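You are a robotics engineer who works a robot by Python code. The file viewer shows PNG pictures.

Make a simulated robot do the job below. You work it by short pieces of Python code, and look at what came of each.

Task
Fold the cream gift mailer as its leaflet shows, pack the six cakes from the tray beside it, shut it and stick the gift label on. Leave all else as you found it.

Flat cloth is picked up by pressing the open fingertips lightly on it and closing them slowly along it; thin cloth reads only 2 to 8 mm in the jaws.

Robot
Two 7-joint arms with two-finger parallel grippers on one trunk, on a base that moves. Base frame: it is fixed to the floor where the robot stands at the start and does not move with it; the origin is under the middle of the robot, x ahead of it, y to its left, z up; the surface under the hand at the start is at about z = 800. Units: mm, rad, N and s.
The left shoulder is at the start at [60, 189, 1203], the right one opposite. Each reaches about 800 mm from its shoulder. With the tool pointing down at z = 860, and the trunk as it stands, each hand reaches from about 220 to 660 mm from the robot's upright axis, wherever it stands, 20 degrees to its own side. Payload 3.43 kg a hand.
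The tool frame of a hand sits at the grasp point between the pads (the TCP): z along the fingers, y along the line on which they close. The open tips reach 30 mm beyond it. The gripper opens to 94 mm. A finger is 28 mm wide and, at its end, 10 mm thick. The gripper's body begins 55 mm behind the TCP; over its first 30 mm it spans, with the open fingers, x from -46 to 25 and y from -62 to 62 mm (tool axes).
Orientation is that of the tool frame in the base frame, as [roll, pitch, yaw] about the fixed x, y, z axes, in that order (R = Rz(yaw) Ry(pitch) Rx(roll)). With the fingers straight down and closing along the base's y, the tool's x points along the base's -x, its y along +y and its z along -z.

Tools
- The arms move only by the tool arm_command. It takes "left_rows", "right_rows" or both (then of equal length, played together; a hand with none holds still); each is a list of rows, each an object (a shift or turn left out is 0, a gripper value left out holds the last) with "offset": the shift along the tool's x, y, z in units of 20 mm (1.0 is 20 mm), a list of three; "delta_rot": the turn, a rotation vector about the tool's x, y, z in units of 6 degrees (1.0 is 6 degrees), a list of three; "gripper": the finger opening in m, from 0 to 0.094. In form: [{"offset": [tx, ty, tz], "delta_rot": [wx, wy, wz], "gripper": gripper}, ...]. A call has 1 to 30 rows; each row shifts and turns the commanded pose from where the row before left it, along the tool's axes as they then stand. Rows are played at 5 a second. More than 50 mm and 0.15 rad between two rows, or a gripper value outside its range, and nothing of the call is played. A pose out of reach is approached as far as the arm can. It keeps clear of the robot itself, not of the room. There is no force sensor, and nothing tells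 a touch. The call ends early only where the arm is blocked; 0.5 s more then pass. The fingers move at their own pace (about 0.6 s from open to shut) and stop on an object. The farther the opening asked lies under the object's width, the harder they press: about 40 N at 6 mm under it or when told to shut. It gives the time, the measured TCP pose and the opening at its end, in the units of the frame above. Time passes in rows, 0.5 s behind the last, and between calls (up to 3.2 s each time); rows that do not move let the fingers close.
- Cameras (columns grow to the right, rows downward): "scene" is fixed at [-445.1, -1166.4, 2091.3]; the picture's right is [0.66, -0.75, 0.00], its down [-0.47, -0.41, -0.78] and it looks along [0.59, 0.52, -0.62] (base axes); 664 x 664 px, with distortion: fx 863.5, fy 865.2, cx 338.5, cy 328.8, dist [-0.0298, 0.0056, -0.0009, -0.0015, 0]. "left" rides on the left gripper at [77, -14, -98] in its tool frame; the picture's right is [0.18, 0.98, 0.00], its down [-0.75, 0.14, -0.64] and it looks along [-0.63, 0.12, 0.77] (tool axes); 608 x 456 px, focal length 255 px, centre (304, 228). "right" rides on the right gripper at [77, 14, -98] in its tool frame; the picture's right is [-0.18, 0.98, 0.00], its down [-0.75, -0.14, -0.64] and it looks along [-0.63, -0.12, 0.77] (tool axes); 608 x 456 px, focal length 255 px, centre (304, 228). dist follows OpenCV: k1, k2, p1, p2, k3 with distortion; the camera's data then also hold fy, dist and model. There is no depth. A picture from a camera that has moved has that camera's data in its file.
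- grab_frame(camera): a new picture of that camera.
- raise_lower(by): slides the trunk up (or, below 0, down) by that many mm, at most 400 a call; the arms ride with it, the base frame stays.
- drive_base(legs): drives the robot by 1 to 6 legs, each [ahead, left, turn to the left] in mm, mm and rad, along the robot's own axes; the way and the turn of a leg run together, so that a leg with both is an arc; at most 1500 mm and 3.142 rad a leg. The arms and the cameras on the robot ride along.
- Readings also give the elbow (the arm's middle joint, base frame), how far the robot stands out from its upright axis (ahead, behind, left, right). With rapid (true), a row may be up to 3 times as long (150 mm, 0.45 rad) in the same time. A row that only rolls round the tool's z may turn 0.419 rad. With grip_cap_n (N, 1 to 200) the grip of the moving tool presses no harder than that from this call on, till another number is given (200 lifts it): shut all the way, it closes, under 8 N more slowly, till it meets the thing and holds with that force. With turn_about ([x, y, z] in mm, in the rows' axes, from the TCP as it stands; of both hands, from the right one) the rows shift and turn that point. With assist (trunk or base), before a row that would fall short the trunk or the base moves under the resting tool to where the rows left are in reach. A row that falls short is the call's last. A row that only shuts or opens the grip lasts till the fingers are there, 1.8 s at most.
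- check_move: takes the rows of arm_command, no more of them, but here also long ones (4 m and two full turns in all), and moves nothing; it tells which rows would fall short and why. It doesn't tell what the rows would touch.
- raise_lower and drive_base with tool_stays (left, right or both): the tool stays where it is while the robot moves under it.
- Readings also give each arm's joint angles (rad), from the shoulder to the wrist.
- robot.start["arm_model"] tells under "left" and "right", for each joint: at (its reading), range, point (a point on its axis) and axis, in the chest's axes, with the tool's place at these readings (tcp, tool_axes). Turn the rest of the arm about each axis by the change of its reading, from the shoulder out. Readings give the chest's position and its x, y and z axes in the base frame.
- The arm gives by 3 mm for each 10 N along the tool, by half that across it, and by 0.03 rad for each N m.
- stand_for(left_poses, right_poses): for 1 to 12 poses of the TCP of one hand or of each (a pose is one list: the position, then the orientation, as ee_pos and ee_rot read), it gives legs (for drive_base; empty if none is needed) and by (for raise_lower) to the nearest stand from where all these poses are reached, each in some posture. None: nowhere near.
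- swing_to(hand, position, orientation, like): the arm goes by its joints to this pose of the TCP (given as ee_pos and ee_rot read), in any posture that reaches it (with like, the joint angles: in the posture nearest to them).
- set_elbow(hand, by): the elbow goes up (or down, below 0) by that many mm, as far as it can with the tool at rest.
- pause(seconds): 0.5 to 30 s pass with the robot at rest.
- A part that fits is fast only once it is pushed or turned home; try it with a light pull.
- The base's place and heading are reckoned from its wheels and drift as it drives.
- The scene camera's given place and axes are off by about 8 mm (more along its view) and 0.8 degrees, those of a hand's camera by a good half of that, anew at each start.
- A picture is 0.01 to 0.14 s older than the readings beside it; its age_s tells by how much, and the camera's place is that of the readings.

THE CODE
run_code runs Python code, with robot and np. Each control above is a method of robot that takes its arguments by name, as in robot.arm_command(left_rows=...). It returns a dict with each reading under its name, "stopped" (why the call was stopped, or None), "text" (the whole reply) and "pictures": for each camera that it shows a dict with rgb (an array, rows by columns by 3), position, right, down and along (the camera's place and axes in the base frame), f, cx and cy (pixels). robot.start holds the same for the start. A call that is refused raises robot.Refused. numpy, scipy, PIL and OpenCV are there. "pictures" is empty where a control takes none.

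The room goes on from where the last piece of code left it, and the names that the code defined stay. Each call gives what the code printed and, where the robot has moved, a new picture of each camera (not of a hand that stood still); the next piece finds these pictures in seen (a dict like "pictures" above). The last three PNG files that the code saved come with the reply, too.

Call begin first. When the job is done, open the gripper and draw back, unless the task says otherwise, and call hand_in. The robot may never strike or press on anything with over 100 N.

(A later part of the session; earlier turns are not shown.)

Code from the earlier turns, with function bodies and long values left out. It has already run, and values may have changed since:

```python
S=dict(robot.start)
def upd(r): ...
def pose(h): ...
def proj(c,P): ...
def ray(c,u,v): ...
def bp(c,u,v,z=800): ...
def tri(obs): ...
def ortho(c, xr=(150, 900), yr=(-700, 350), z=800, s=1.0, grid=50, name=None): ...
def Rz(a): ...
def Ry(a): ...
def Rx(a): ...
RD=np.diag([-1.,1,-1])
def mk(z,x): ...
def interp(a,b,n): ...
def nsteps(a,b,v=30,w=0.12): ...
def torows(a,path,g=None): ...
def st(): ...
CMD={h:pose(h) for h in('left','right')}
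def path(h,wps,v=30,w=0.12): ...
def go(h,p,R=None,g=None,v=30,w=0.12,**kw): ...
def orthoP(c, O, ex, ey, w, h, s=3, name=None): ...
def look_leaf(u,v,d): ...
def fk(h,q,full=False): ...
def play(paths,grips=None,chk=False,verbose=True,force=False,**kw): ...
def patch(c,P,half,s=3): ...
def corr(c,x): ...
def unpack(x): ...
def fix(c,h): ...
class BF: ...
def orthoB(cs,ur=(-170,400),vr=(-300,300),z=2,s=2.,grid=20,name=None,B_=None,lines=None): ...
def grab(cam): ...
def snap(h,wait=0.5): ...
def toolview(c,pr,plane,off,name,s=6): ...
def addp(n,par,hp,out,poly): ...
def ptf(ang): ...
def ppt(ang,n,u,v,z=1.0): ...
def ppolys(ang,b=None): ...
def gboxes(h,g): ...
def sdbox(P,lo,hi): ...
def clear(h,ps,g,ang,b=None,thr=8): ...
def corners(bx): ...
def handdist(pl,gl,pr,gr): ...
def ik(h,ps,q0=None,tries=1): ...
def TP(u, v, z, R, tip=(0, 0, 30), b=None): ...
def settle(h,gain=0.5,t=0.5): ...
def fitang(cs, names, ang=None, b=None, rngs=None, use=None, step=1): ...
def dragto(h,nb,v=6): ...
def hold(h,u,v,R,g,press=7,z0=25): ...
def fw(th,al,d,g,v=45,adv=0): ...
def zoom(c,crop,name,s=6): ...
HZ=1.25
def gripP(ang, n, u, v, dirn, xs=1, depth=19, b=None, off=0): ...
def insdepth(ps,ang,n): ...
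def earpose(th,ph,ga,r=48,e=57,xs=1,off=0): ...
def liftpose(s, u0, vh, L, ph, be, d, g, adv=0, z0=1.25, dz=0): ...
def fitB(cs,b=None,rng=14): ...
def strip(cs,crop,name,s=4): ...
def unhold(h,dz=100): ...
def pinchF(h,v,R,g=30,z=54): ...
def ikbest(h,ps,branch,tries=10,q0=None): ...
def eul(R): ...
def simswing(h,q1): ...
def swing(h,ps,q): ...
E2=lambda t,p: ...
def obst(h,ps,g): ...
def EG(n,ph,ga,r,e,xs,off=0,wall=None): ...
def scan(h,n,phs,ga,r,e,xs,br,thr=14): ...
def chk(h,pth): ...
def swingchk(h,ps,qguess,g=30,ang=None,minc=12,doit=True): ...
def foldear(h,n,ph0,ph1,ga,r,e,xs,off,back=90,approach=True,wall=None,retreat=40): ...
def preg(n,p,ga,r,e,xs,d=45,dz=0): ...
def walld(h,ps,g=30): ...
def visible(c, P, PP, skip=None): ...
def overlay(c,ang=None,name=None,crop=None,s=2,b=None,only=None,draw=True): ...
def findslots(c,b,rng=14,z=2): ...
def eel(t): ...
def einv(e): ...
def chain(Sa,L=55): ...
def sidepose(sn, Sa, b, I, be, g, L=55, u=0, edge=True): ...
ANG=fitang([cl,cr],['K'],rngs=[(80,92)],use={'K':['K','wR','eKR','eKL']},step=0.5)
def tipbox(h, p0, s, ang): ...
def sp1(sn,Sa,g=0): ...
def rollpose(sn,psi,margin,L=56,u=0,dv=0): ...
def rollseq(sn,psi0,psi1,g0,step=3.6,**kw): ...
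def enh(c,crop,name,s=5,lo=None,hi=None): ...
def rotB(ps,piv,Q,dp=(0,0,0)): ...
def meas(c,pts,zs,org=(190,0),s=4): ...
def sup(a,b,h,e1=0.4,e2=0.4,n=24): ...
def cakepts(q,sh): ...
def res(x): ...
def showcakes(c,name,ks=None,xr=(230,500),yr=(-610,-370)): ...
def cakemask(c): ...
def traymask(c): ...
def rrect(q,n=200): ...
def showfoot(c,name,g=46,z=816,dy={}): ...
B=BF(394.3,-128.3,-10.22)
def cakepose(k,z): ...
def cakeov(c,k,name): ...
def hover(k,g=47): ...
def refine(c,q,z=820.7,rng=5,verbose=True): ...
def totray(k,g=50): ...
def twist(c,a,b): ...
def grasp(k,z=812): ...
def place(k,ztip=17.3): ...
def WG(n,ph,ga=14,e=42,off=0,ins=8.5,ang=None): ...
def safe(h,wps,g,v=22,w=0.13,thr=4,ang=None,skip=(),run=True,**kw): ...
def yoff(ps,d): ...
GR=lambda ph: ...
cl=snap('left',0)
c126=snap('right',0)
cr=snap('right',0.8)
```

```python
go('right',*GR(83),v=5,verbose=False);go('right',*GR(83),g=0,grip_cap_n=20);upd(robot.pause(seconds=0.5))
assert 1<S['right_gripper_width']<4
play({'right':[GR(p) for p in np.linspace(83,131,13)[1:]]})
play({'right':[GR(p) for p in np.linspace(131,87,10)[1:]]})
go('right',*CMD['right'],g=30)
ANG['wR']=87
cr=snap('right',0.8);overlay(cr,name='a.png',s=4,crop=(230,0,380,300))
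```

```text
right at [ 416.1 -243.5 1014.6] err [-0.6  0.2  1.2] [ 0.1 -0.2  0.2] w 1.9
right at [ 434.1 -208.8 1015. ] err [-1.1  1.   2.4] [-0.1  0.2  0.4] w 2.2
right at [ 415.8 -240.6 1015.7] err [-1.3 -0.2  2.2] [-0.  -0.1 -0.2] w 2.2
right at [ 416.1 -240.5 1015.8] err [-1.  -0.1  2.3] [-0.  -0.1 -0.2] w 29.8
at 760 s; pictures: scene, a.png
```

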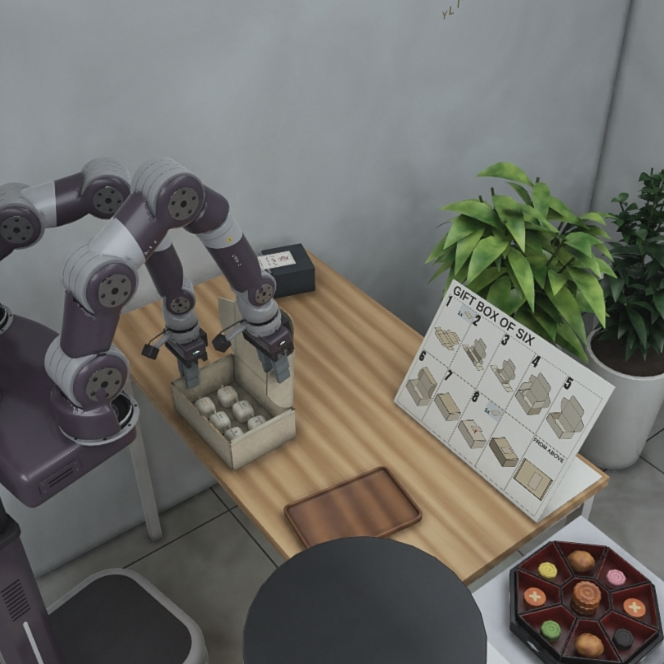

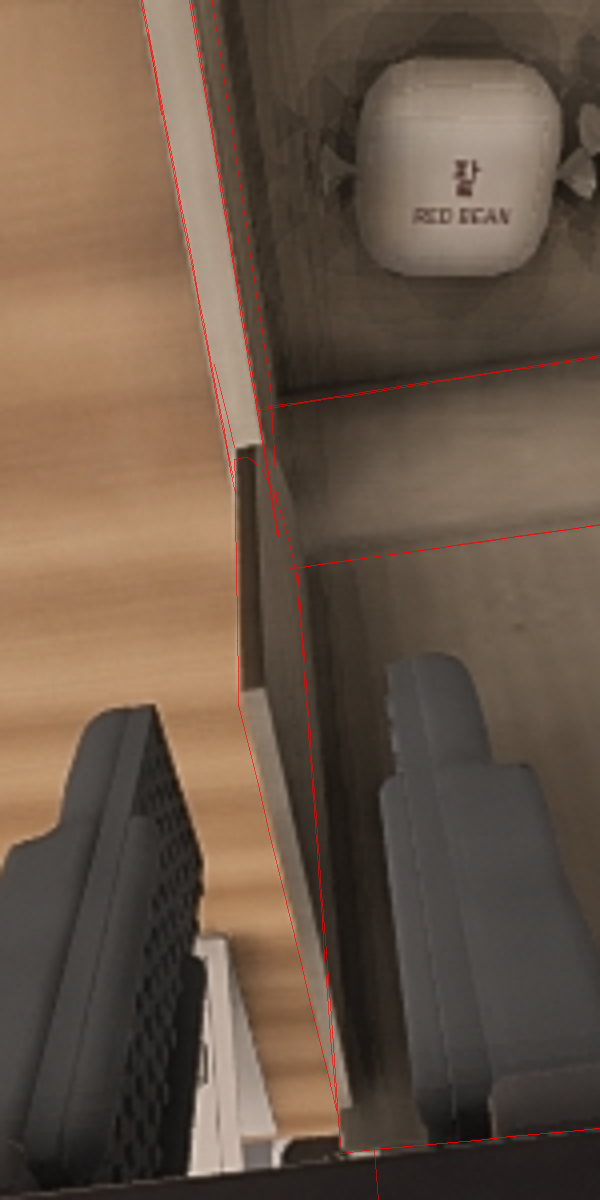

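```python
settle('right',0.7)
p,R=CMD['right'];go('right',p-42*R[:,2],R,v=10,verbose=False)
safe('right',[TP(-42,-112.5,215,RD),TP(-42,-112.5,100,RD)],30)
settle('right',0.6)
go('right',*yoff(TP(-42,-112.3,52,RD),1.3),v=12,verbose=False);settle('right',0.6)
go('right',*CMD['right'],g=0,grip_cap_n=25);upd(robot.pause(seconds=0.5))
go('left',*CMD['left'],g=30,verbose=False)
go('left',*TP(-35,112.5,100,RD),v=12,verbose=False)
GL=lambda ph:yoff(WG('wL',ph,e=45,ga=12),0)
g0=GL(0);pre=(g0[0]-45*g0[1][:,2],g0[1])
safe('left',[TP(0,150,230,Rz(-45)@RD),pre],30)
settle('left',0.7,1.0)
cl=snap('left',0);overlay(cl,name='b.png',s=2);st()
```

```text
settle right [-1.  -0.1  2.3] [ 0.1  -0.11 -0.14]
right at [ 333.6 -232.3  930. ] err [ 0.6 -0.7  0. ] [ 0.1 -0.1 -0. ] w 29.8
settle right [ 0.6 -0.7  0.2] [ 0.08 -0.07 -0.01]
settle right [0.8 0.6 0.6] [-0.02  0.06  0.1 ]
right at [ 332.6 -230.7  882.7] err [-1.2 -1.   0.3] [0.1 0.4 0.1] w 8.8
left at [ 512.8   16.9 1054. ] err [-1.4  2.7 -0.2] [-0.1  0.1  0.2] w 29.7
settle left [-1.4  2.6 -0.2] [-0.11  0.07  0.28]
left [512.8, 16.8, 1054.0] [-3.071, 0.211, 1.412] 29.7 [-0.272, 0.789, 0.059, 1.382, 0.264, 0.97, -1.621]
right [333.0, -230.0, 882.4] [-3.142, -0.007, 2.966] 8.5 [0.147, 0.538, 0.703, 1.909, 0.031, -0.005, -0.003]
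t 774.8 base [1.5, -1.6, -0.006] chest [2.0, -0.6, 1204.7]
at 775 s; pictures: scene, right, left, b.png
```

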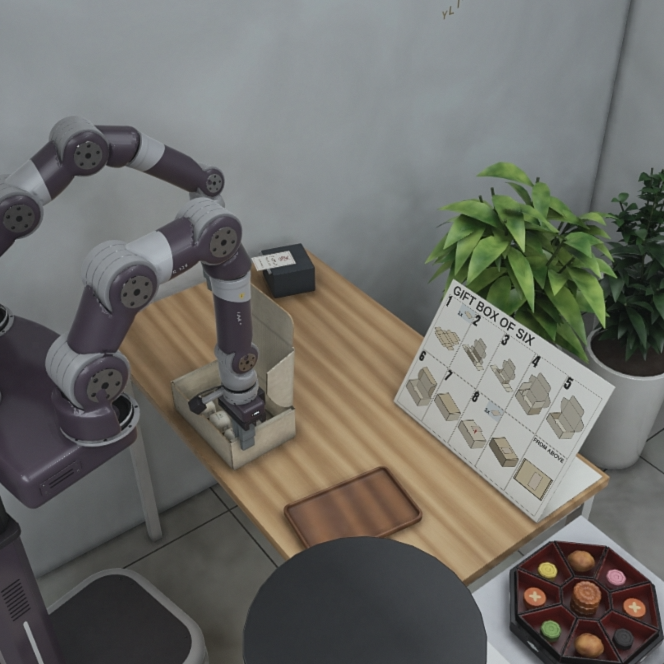

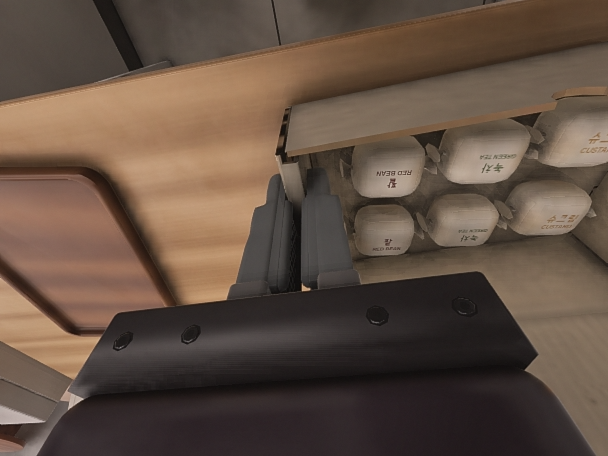

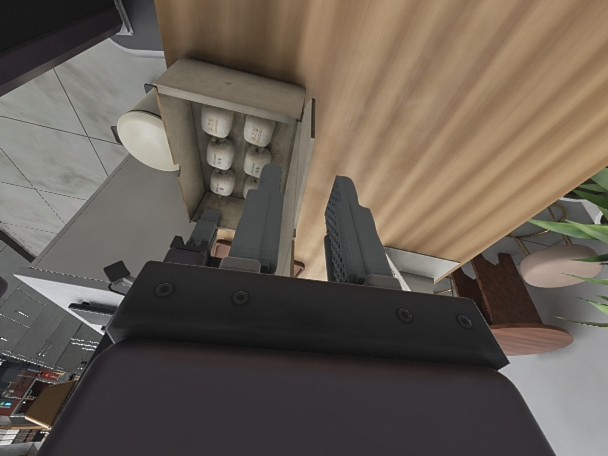

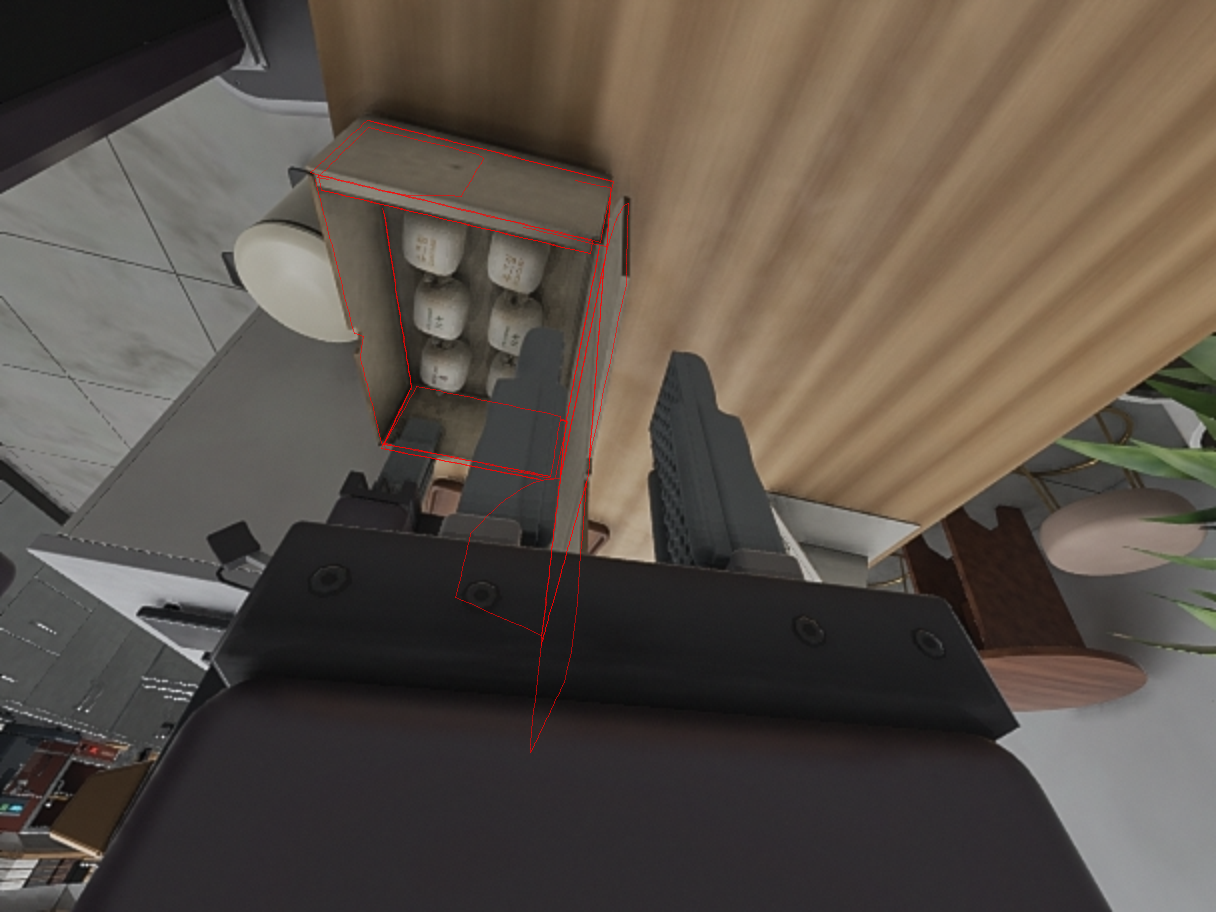

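```python
GL=lambda ph:WG('wL',ph,e=48,ga=12.5)
print(handdist(GL(131),3,CMD['right'],9),clear('left',GL(131),3,{**ANG,'wL':131}),insdepth(GL(0),ANG,'wL'))
go('left',*GL(0),v=8);settle('left',0.6)
go('left',*GL(0),g=0,grip_cap_n=20);upd(robot.pause(seconds=0.5));print(S['left_gripper_width'])
assert 1<S['left_gripper_width']<4
play({'left':[GL(p) for p in np.linspace(0,131,31)[1:]]})
c131=snap('left',0);overlay(c131,{**ANG,'wL':131},name='b.png',s=1.6)
play({'left':[GL(p) for p in np.linspace(131,87,10)[1:]]})
go('left',*CMD['left'],g=30)
ANG['wL']=87
cl=snap('left',0.8);overlay(cl,name='a.png',s=4,crop=(230,0,380,300))
```

```text
(25.4, 'cam', 'wrist') {'tuck': (-3.8, 'body'), 'wL': (0.2, 'tip+')} 20.9
left at [ 509.8    8.6 1010.2] err [-0.3  0.   0.9] [-0.  -0.3  0.2] w 29.7
settle left [0.1 0.1 1. ] [-0.01 -0.29  0.21]
left at [ 510.1    7.6 1009.1] err [-0.  -1.  -0.2] [-0.   0.2 -0.1] w 2.5
1.5
left at [ 457.6  -64.  1013. ] err [-0.5  2.6  1.1] [ 0.4 -0.1 -0.1] w 2.2
left at [ 452.1  -27.2 1014.2] err [-0.3  2.2  1.5] [ 0.2 -0.2  0.2] w 2.2
left at [ 451.6  -28.4 1014.8] err [-0.8  1.   2.1] [ 0.2 -0.2  0.2] w 29.8
at 789 s; pictures: scene, left, b.png, a.png
```

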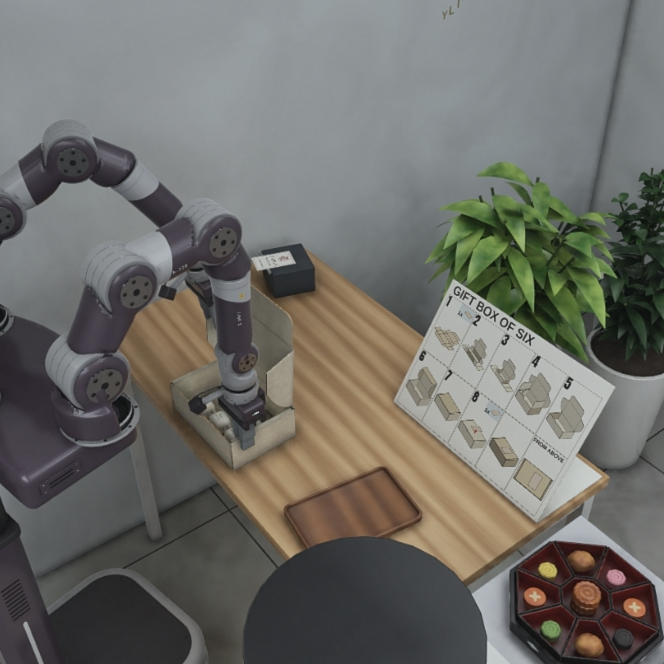

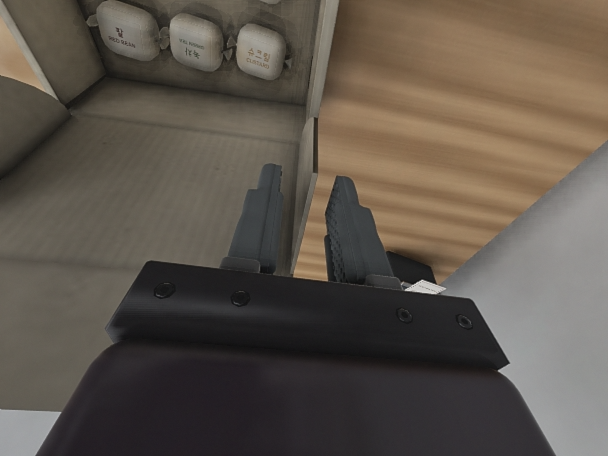

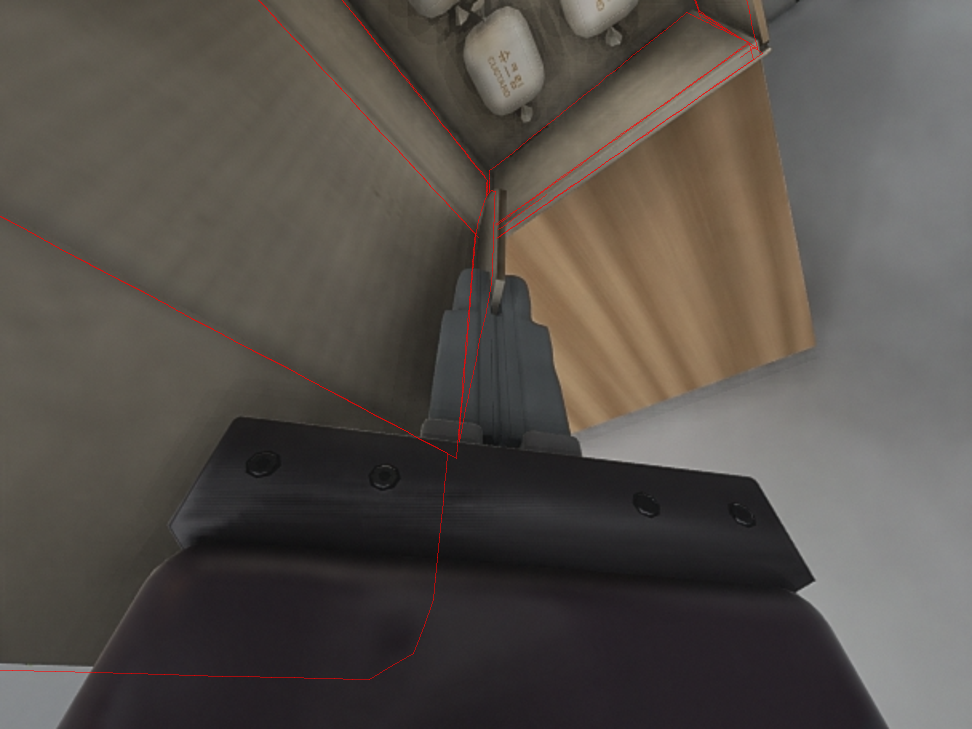

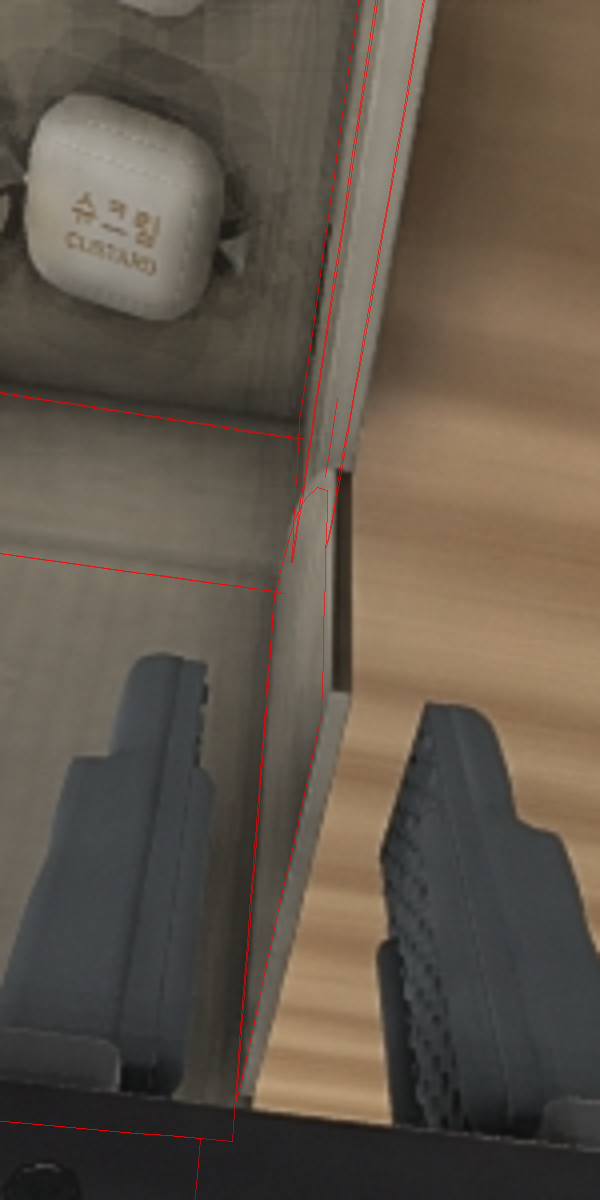

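```python
settle('left',0.7)
p,R=CMD['left'];go('left',p-42*R[:,2],R,v=10,verbose=False)
safe('left',[TP(-42,113,215,RD),TP(-42,113,110,RD)],30)
cl=snap('left');overlay(cl,name='a.png',s=2)
cr=snap('right',0);overlay(cr,name='b.png',s=2)
```

```text
settle left [-0.6  1.   2.1] [ 0.21 -0.15  0.24]
left at [372.2  -8.7 940.1] err [-0.8  0.9  0.1] [-0.2  0.3 -0. ] w 29.8
at 793 s; pictures: scene, left, a.png, b.png
```

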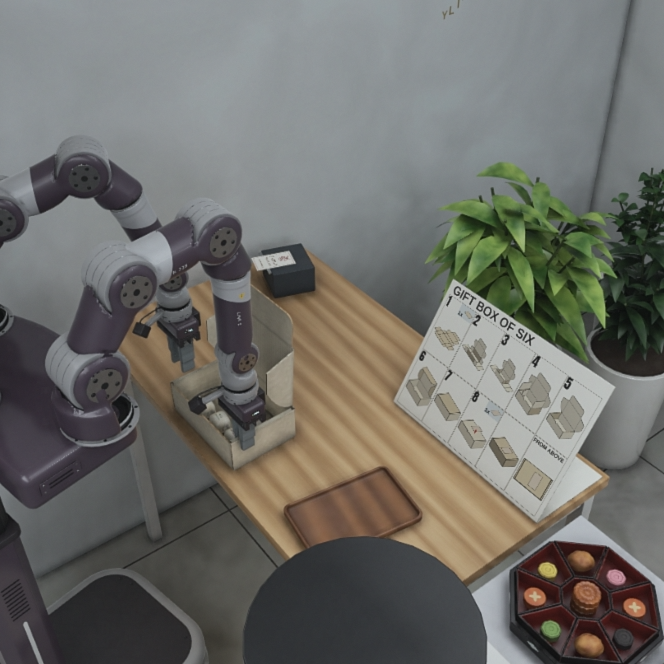

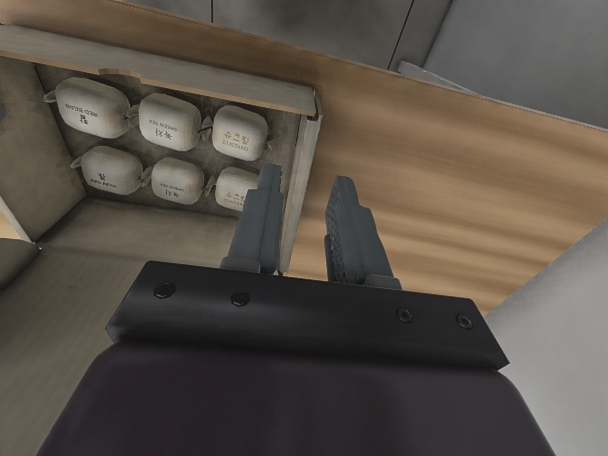

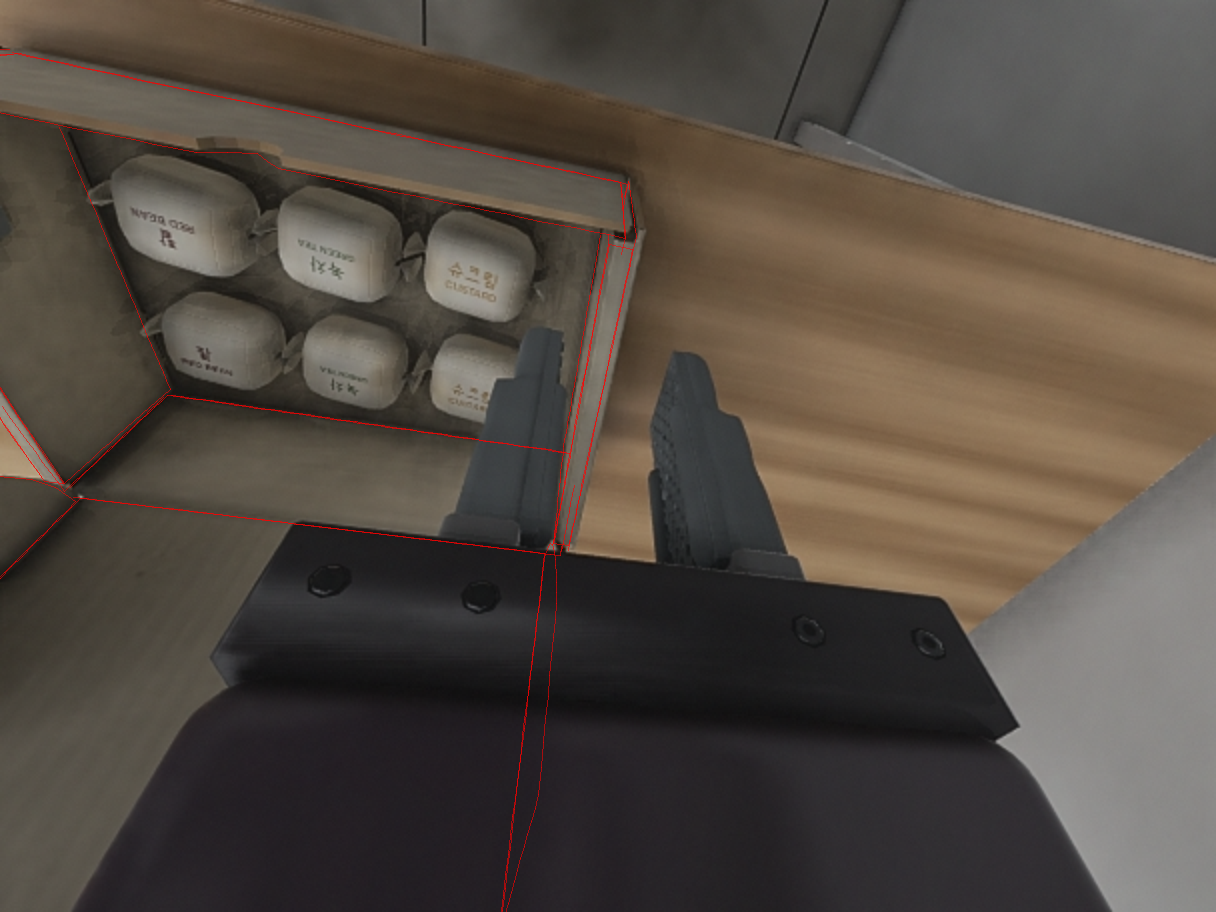

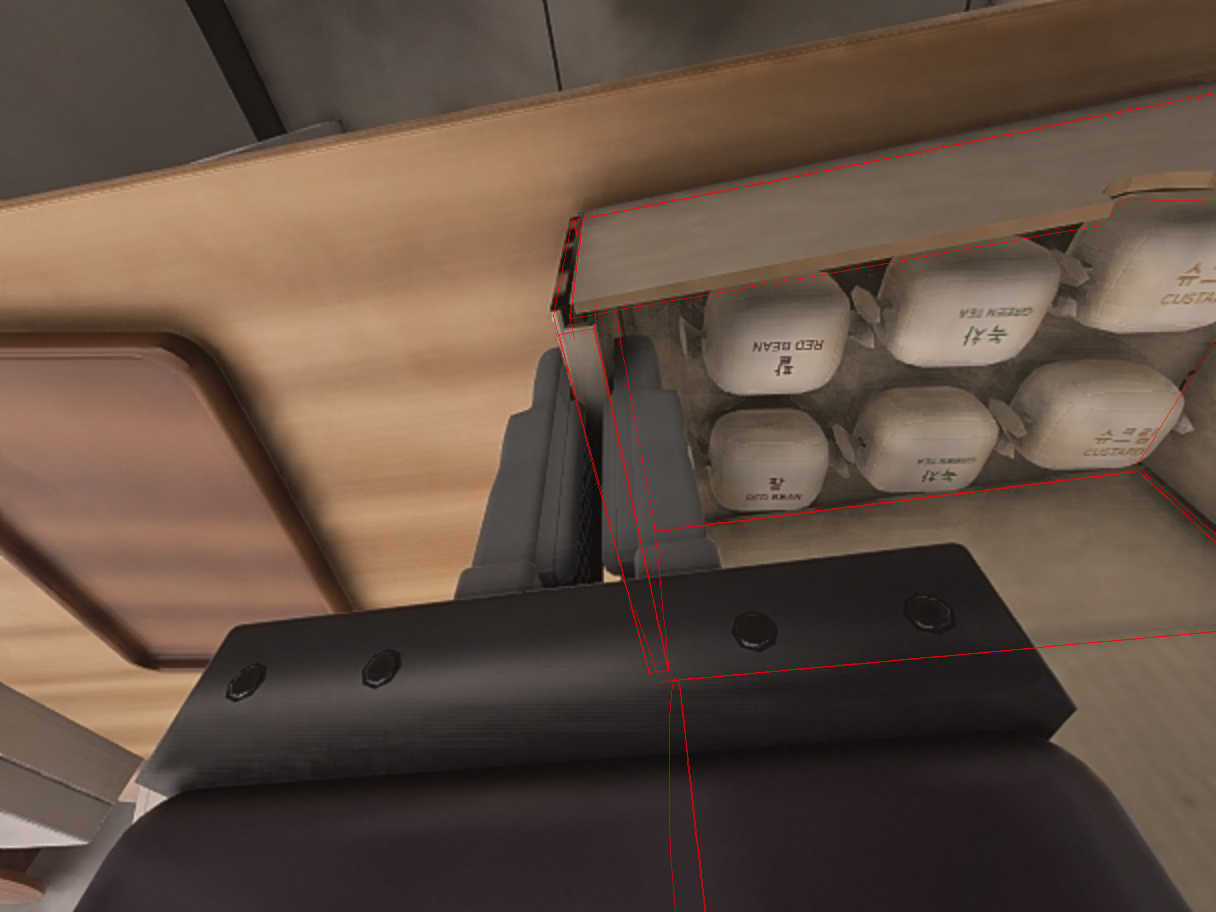

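```python
o=B.w(-1.3,1.0,0);B=BF(o[0],o[1],-9.92);ANG['wL']=86;ANG['wR']=88
go('left',*TP(-42,112.3,52,RD),v=12,verbose=False);settle('left',0.6)
go('left',*CMD['left'],g=0,grip_cap_n=25);upd(robot.pause(seconds=0.5))
def TG(tau,ga=40,xs=1,ang=None,c=(349,-89)):
    a={**(ang or ANG),'tuck':tau};d=np.array([-np.sin(np.radians(ga)),np.cos(np.radians(ga))])
    return gripP(a,'tuck',*c,d,xs)
for ga in(20,40,60):
  for xs in(1,-1):
    for br in(1,-1):
        q=None;print('--',ga,xs,br)
        for tau in(0,45,95):
            ps=TG(tau,ga,xs);a={**ANG,'tuck':tau};er,q=ikbest('right',ps,br,tries=4,q0=q)
            if q is None or er>3: print('  ',tau,'no',round(er,1));break
            cc=clear('right',ps,2.5,a,thr=12);cc.pop('tuck',0)
            pts=fk('right',q,True)[2]
            print('  ',tau,np.round(B.R.T@ps[1][:,0],1),np.round(q,2),cc,insdepth(ps,a,'tuck'),np.round(pts[3]),np.round(pts[5]))
```

```text
settle left [-0.2  2.6 -0.1] [-0.16  0.26 -0.31]
left at [370.3  -8.  881.8] err [-0.8 -0.3 -0.1] [0.2 0.1 0.2] w 8.9
-- 20 1 1
   0 no 97.8
-- 20 1 -1
   0 [-0.1 -0.3 -0.9] [ 0.58  0.9   0.12  1.54 -2.12 -1.5   0.6 ] {} 20.3 [ 291. -341. 1357.] [ 439. -439. 1150.]
   45 [ 0.6 -0.3 -0.7] [ 0.68  0.72  0.36  1.77 -1.91 -1.4  -0.47] {} 20.3 [ 262. -353. 1368.] [ 348. -423. 1119.]
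   95 [ 0.9 -0.3  0. ] [ 0.75  0.89  0.57  1.63 -1.8  -1.59 -1.54] {'wR': (1.8, 'fin+')} 20.3 [ 268. -382. 1288.] [ 304. -416. 1020.]
-- 20 -1 1
   0 no 97.8
-- 20 -1 -1
   0 [0.1 0.3 0.9] [ 0.58  0.73  0.47  1.31 -2.12 -1.53 -2.5 ] {} 20.3 [ 282. -335. 1348.] [ 439. -439. 1151.]
   45 [-0.6  0.3  0.7] [ 0.68  0.43  0.9   1.39 -1.93 -1.44  2.8 ] {} 20.3 [ 238. -334. 1352.] [ 348. -423. 1119.]
   95 [-0.9  0.3 -0. ] [ 0.75  0.6   1.13  1.19 -1.79 -1.63  1.77] {'wR': (1.8, 'fin-')} 20.3 [ 236. -352. 1276.] [ 304. -416. 1020.]
-- 40 1 1
   0 no 48.9
-- 40 1 -1
   0 [-0.1 -0.6 -0.8] [ 0.5   0.49  0.59  1.28 -2.31 -1.31  0.82] {} 21.9 [ 263. -300. 1387.] [ 451. -402. 1218.]
   45 [ 0.5 -0.6 -0.6] [ 0.65  0.07  1.04  1.6  -1.77 -1.1  -0.36] {} 21.9 [ 195. -291. 1401.] [ 311. -377. 1170.]
   95 [ 0.8 -0.6  0. ] [ 0.76  0.34  1.45  1.27 -1.46 -1.57 -1.51] {'wR': (3.2, 'fin+')} 21.9 [ 204. -327. 1285.] [ 245. -366. 1018.]
-- 40 -1 1
   0 no 48.9
-- 40 -1 -1
   0 [0.1 0.6 0.8] [ 0.5   0.48  0.61  1.27 -2.31 -1.31 -2.32] {} 21.9 [ 263. -299. 1386.] [ 451. -402. 1218.]
   45 [-0.5  0.6  0.6] [ 0.65  0.42  0.47  1.99 -1.68 -1.08  2.59] {} 21.9 [ 228. -315. 1422.] [ 311. -377. 1170.]
   95 [-0.8  0.6 -0. ] [ 0.76  0.72  0.83  1.74 -1.47 -1.6   1.4 ] {'wR': (3.2, 'fin-')} 21.9 [ 251. -371. 1291.] [ 244. -366. 1018.]
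-- 60 1 1
   0 no 13.8
-- 60 1 -1
   0 [-0.  -0.9 -0.5] [ 0.37  0.44  0.42  1.46 -2.57 -1.08  1.05] {} 23.0 [ 257. -264. 1425.] [ 464. -344. 1268.]
   45 [ 0.3 -0.9 -0.4] [ 0.5   0.09  0.65  2.1  -1.32 -0.74 -0.66] {} 23.0 [ 189. -259. 1456.] [ 288. -313. 1208.]
   95 [ 0.5 -0.9  0. ] [ 0.65  0.44  1.29  1.67 -1.02 -1.73 -1.8 ] {'wR': (4.3, 'fin+')} 23.0 [ 235. -320. 1288.] [ 206. -298. 1017.]
-- 60 -1 1
   0 no 13.8
-- 60 -1 -1
   0 [0.  0.9 0.5] [ 0.37  0.64  0.01  1.71 -2.55 -1.04 -2.12] {} 23.0 [ 264. -267. 1436.] [ 464. -344. 1268.]
   45 [-0.3  0.9  0.4] [ 0.5   0.26  0.4   2.26 -1.25 -0.76  2.38] {} 23.0 [ 204. -267. 1463.] [ 288. -313. 1208.]
   95 [-0.5  0.9 -0. ] [ 0.65  0.72  0.91  1.93 -1.04 -1.81  1.2 ] {'wR': (4.3, 'fin-')} 23.0 [ 269. -346. 1279.] [ 205. -298. 1017.]
at 797 s; pictures: scene, left
```

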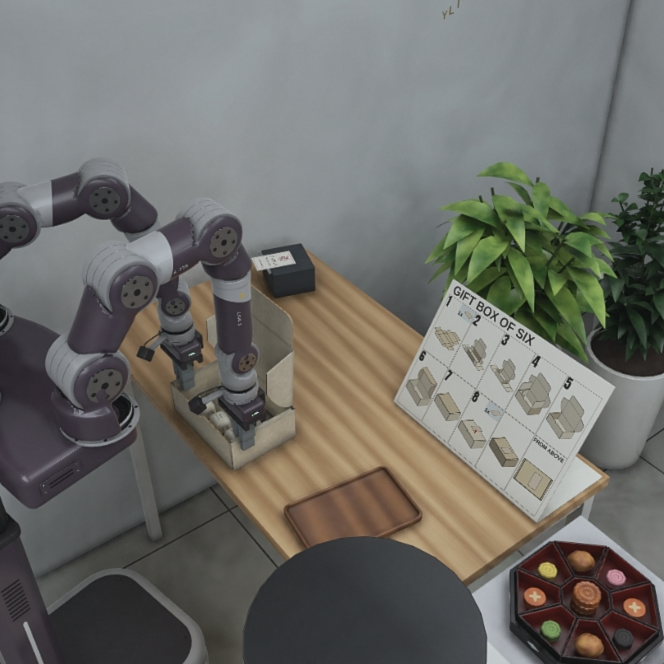

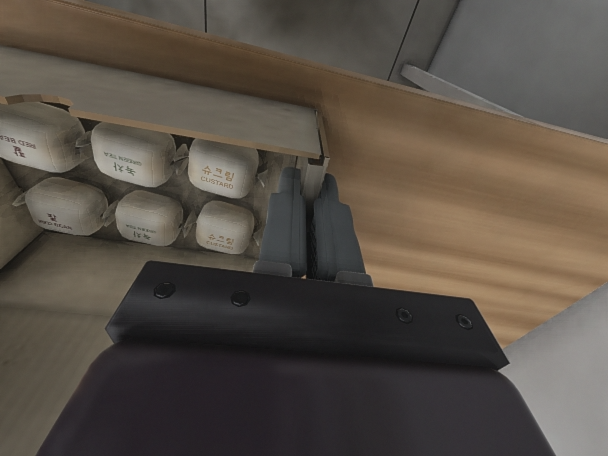

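```python
go('right',*CMD['right'],g=30,verbose=False)
go('right',*TP(-42,-112.5,100,RD),v=12,verbose=False)
safe('right',[(np.array([340,-370,1010.]),RD),(np.array([350,-380,1080.]),RD)],30,v=28)
GT=lambda tau:yoff(TG(tau,38,1),1.2)
g0=GT(0);pre=(g0[0]-70*g0[1][:,2],g0[1])
er,q=ik('right',pre,np.array([0.55,0.55,0.4,1.3,-2.3,-1.4,0.8]));print(er,np.round(q,2));st()
simswing('right',q)
```

```text
right at [ 350.8 -380.4 1079. ] err [ 0.8 -0.4 -1. ] [0.  0.1 0. ] w 29.6
2.4832083884945797e-06 [ 0.62  0.57  0.39  1.29 -2.37 -1.48  0.84]
left [370.1, -9.9, 882.6] [-3.14, -0.007, 2.964] 8.8 [-0.564, 0.803, 0.354, 1.763, 0.019, 0.225, 0.37]
right [350.8, -380.4, 1079.0] [3.141, -0.001, -3.141] 29.6 [0.583, 0.18, 0.412, 1.854, 0.0, 0.695, -0.586]
t 800.7 base [1.5, -1.6, -0.006] chest [1.5, -0.8, 1201.0]
[ 349. -379. 1049.] [ 349. -379. 1284.] [ 259. -380. 1189.]
[ 407. -453. 1060.] [ 362. -390. 1282.] [ 292. -424. 1177.]
[ 477. -493. 1089.] [ 375. -401. 1280.] [ 336. -463. 1171.]
[ 545. -492. 1121.] [ 388. -411. 1277.] [ 386. -487. 1169.]
[ 594. -454. 1145.] [ 400. -422. 1273.] [ 433. -492. 1168.]
[ 611. -395. 1152.] [ 411. -432. 1269.] [ 468. -480. 1162.]
[ 592. -335. 1143.] [ 422. -442. 1265.] [ 481. -459. 1149.]
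[ 539. -292. 1125.] [ 432. -452. 1260.] [ 469. -442. 1135.]
[ 464. -277. 1110.] [ 442. -461. 1255.] [ 436. -440. 1126.]
at 801 s; pictures: scene, right
```

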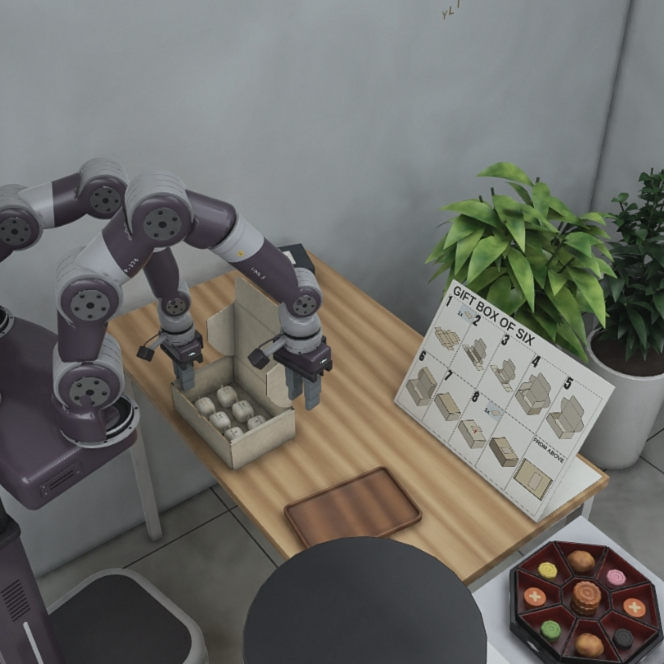

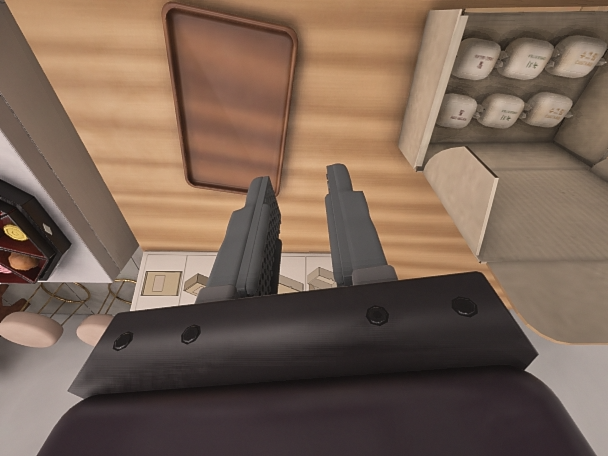

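```python
swingchk('right',pre,q)
p35=(g0[0]-40*g0[1][:,2],g0[1]);go('right',*p35,v=10);settle('right',0.7,0.8)
cr=snap('right',0);overlay(cr,name='a.png',s=2);st()
```

```text
q [ 0.62  0.57  0.39  1.29 -2.37 -1.48  0.84] clear 49.2 hands 214.0
swung [-0.271 -0.714  0.235] [0.62, 0.649, 0.197, 1.426, -2.372, -1.464, 0.826] None
right at [ 465.  -276.  1110.4] err [ 1.2  1.  -0. ] [0.1 0.2 0.3] w 29.6
settle right [ 1.6  0.6 -0.1] [0.12 0.13 0.24]
left [370.2, -9.7, 882.6] [-3.14, -0.007, 2.964] 8.8 [-0.564, 0.792, 0.353, 1.772, 0.017, 0.229, 0.372]
right [465.4, -276.4, 1110.3] [3.027, 0.906, -1.83] 29.6 [0.572, 0.641, 0.234, 1.47, -2.337, -1.389, 0.799]
t 805.9 base [1.5, -1.6, -0.006] chest [2.5, -0.4, 1198.4]
at 806 s; pictures: scene, right, a.png
```

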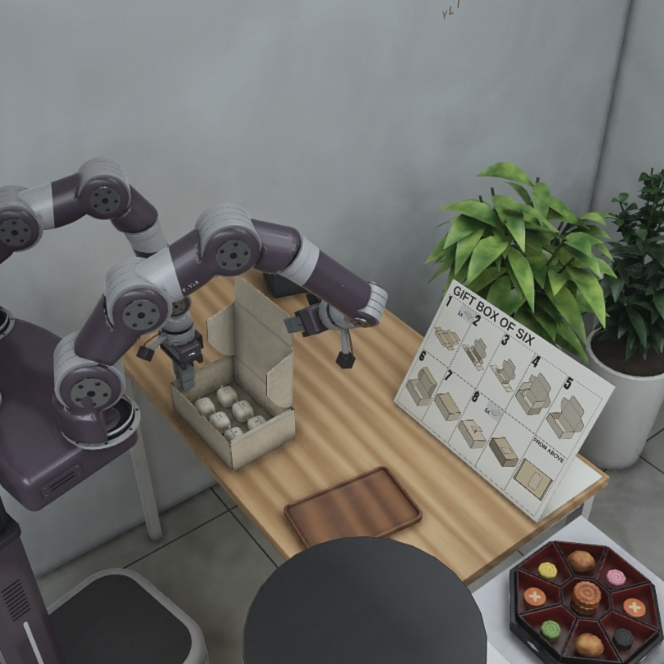

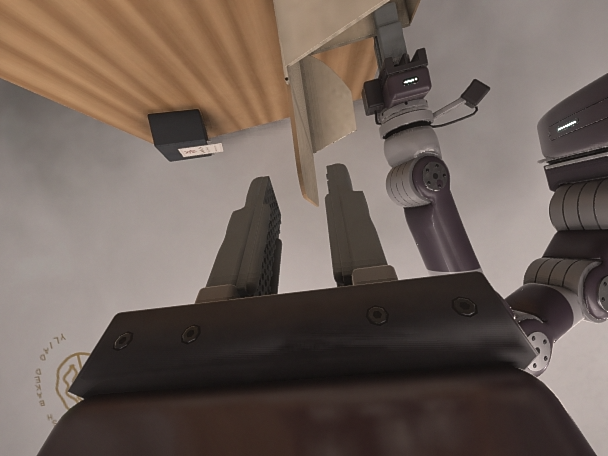

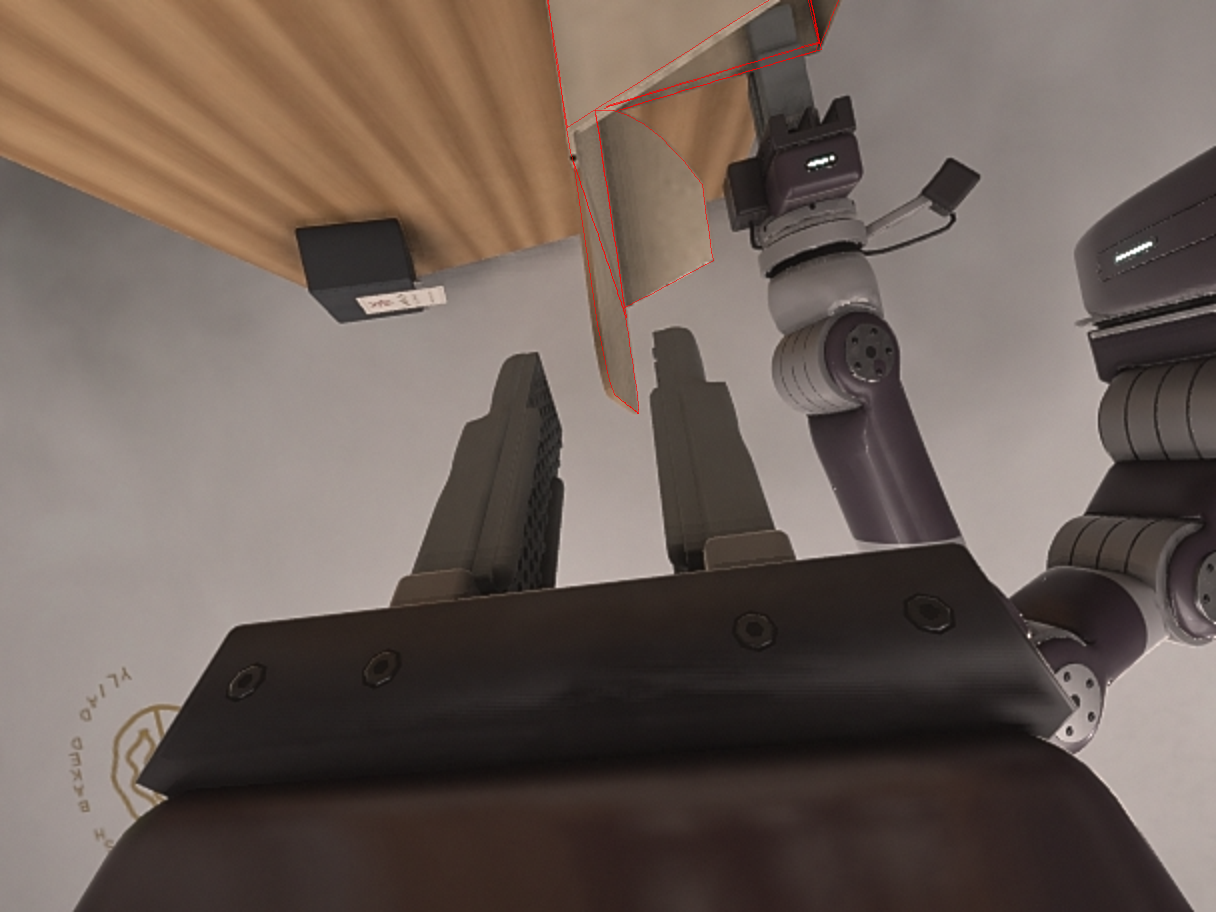

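```python
P=[GT(t) for t in np.linspace(0,95,26)[1:]]
chk('right',[g0]+P)
print([handdist(CMD['left'],9,p,3) for p in P[::8]])
go('right',*g0,v=8);settle('right',0.5)
go('right',*g0,g=0,grip_cap_n=25);upd(robot.pause(seconds=0.5));print(S['right_gripper_width'])
assert 1<S['right_gripper_width']<4
play({'right':P[:13]})
cr=snap('right',0);overlay(cr,{**ANG,'tuck':95*13/25},name='a.png',s=2);st()
```

```text
every row is in reach
[(166.4, 'wrist', 'tip+'), (155.5, 'wrist', 'tip+'), (150.7, 'wrist', 'tip+'), (145.9, 'body', 'tip+')]
right at [ 467.2 -247.  1084.8] err [-0.4 -1.4 -1.1] [-0.2 -0.1 -0.4] w 29.6
settle right [-0.3 -1.5 -1. ] [-0.31 -0.13 -0.44]
right at [ 467.1 -244.9 1087.4] err [-0.5  0.7  1.5] [-0.   0.  -0.1] w 1.8
1.8
right at [ 417.9 -236.4 1068.5] err [-1.   0.7  2.5] [-0.1 -0.   0. ] w 1.8
left [370.2, -10.0, 882.7] [-3.14, -0.005, 2.972] 8.9 [-0.564, 0.794, 0.353, 1.768, 0.016, 0.23, 0.38]
right [417.9, -236.4, 1068.5] [-2.115, 0.584, -1.004] 1.8 [0.672, 0.302, 0.691, 1.873, -1.689, -1.14, -0.609]
t 813.4 base [1.5, -1.6, -0.006] chest [2.1, -0.8, 1198.5]
at 813 s; pictures: scene, right, a.png
```

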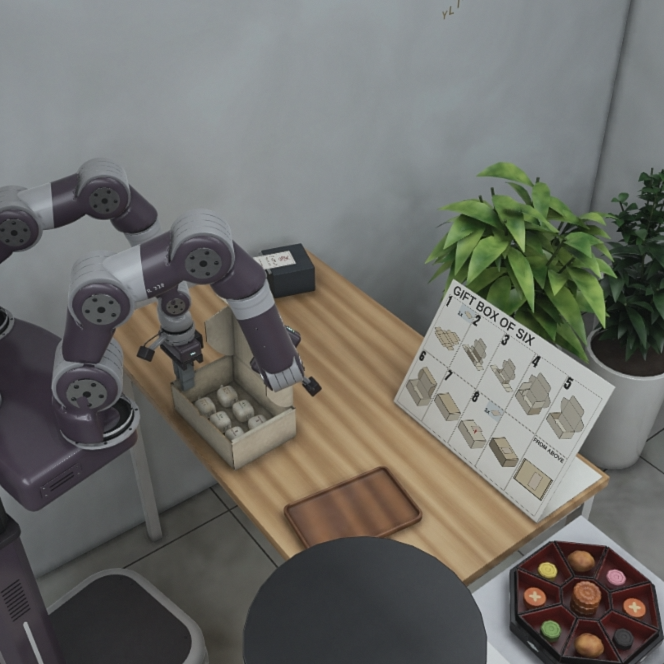

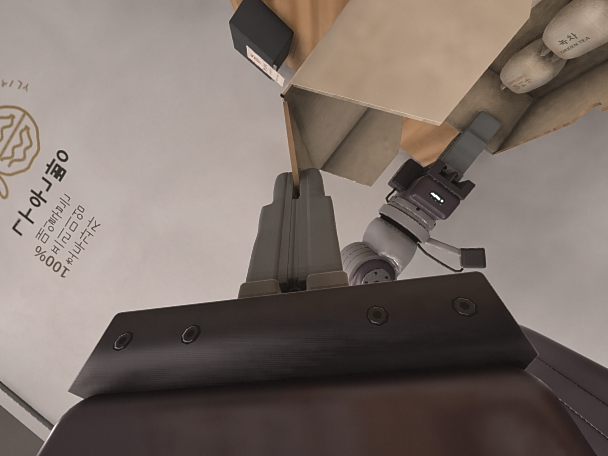

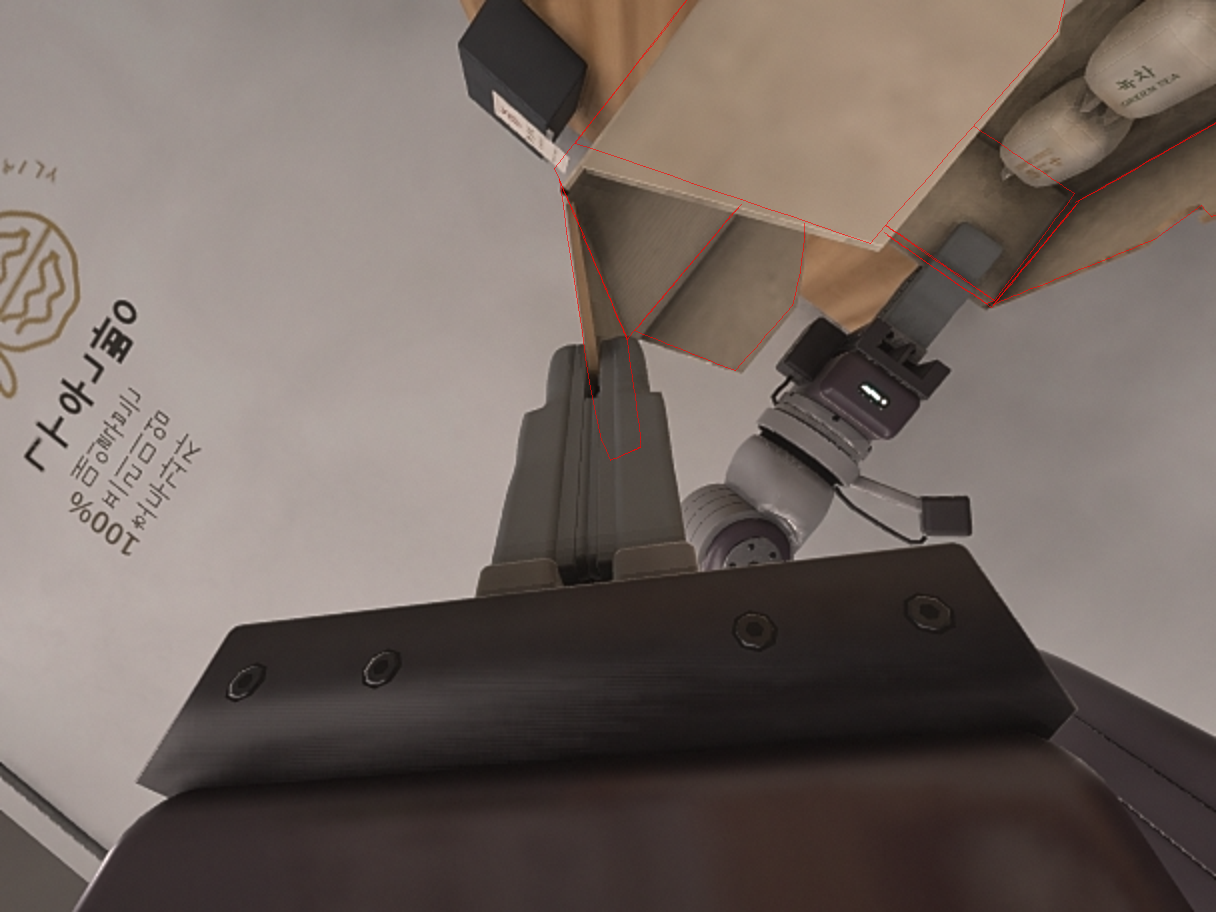

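```python
settle('right',0.9)
play({'right':P[13:]})
c95=snap('right',0);overlay(c95,{**ANG,'tuck':95},name='b.png',s=2)
play({'right':[GT(t) for t in np.linspace(95,59,10)[1:]]})
go('right',*CMD['right'],g=30)
ANG['tuck']=59
cr=snap('right',0.8);overlay(cr,name='a.png',s=2);st()
```

```text
settle right [-0.7  0.8  2.3] [ 0.02 -0.04 -0.08]
right at [ 401.4 -234.1 1020.9] err [-0.4  0.   1.1] [ 0.  -0.9  0. ] w 1.8
right at [ 412.8 -236.6 1058.3] err [ 0.4 -0.6  0.6] [-0.1 -1.2 -0.1] w 2.4
right at [ 411.8 -237.9 1054.6] err [-0.6 -1.9 -3.1] [ 0.2 -0.  -0.4] w 30.1
left [370.1, -9.8, 882.6] [-3.141, -0.005, 2.968] 8.7 [-0.564, 0.792, 0.353, 1.772, 0.017, 0.227, 0.374]
right [411.6, -237.5, 1055.0] [-1.978, 0.472, -0.941] 30.1 [0.709, 0.318, 0.796, 1.852, -1.597, -1.21, -0.878]
t 820.2 base [1.5, -1.6, -0.006] chest [1.8, -1.1, 1198.0]
at 820 s; pictures: scene, right, b.png, a.png
```

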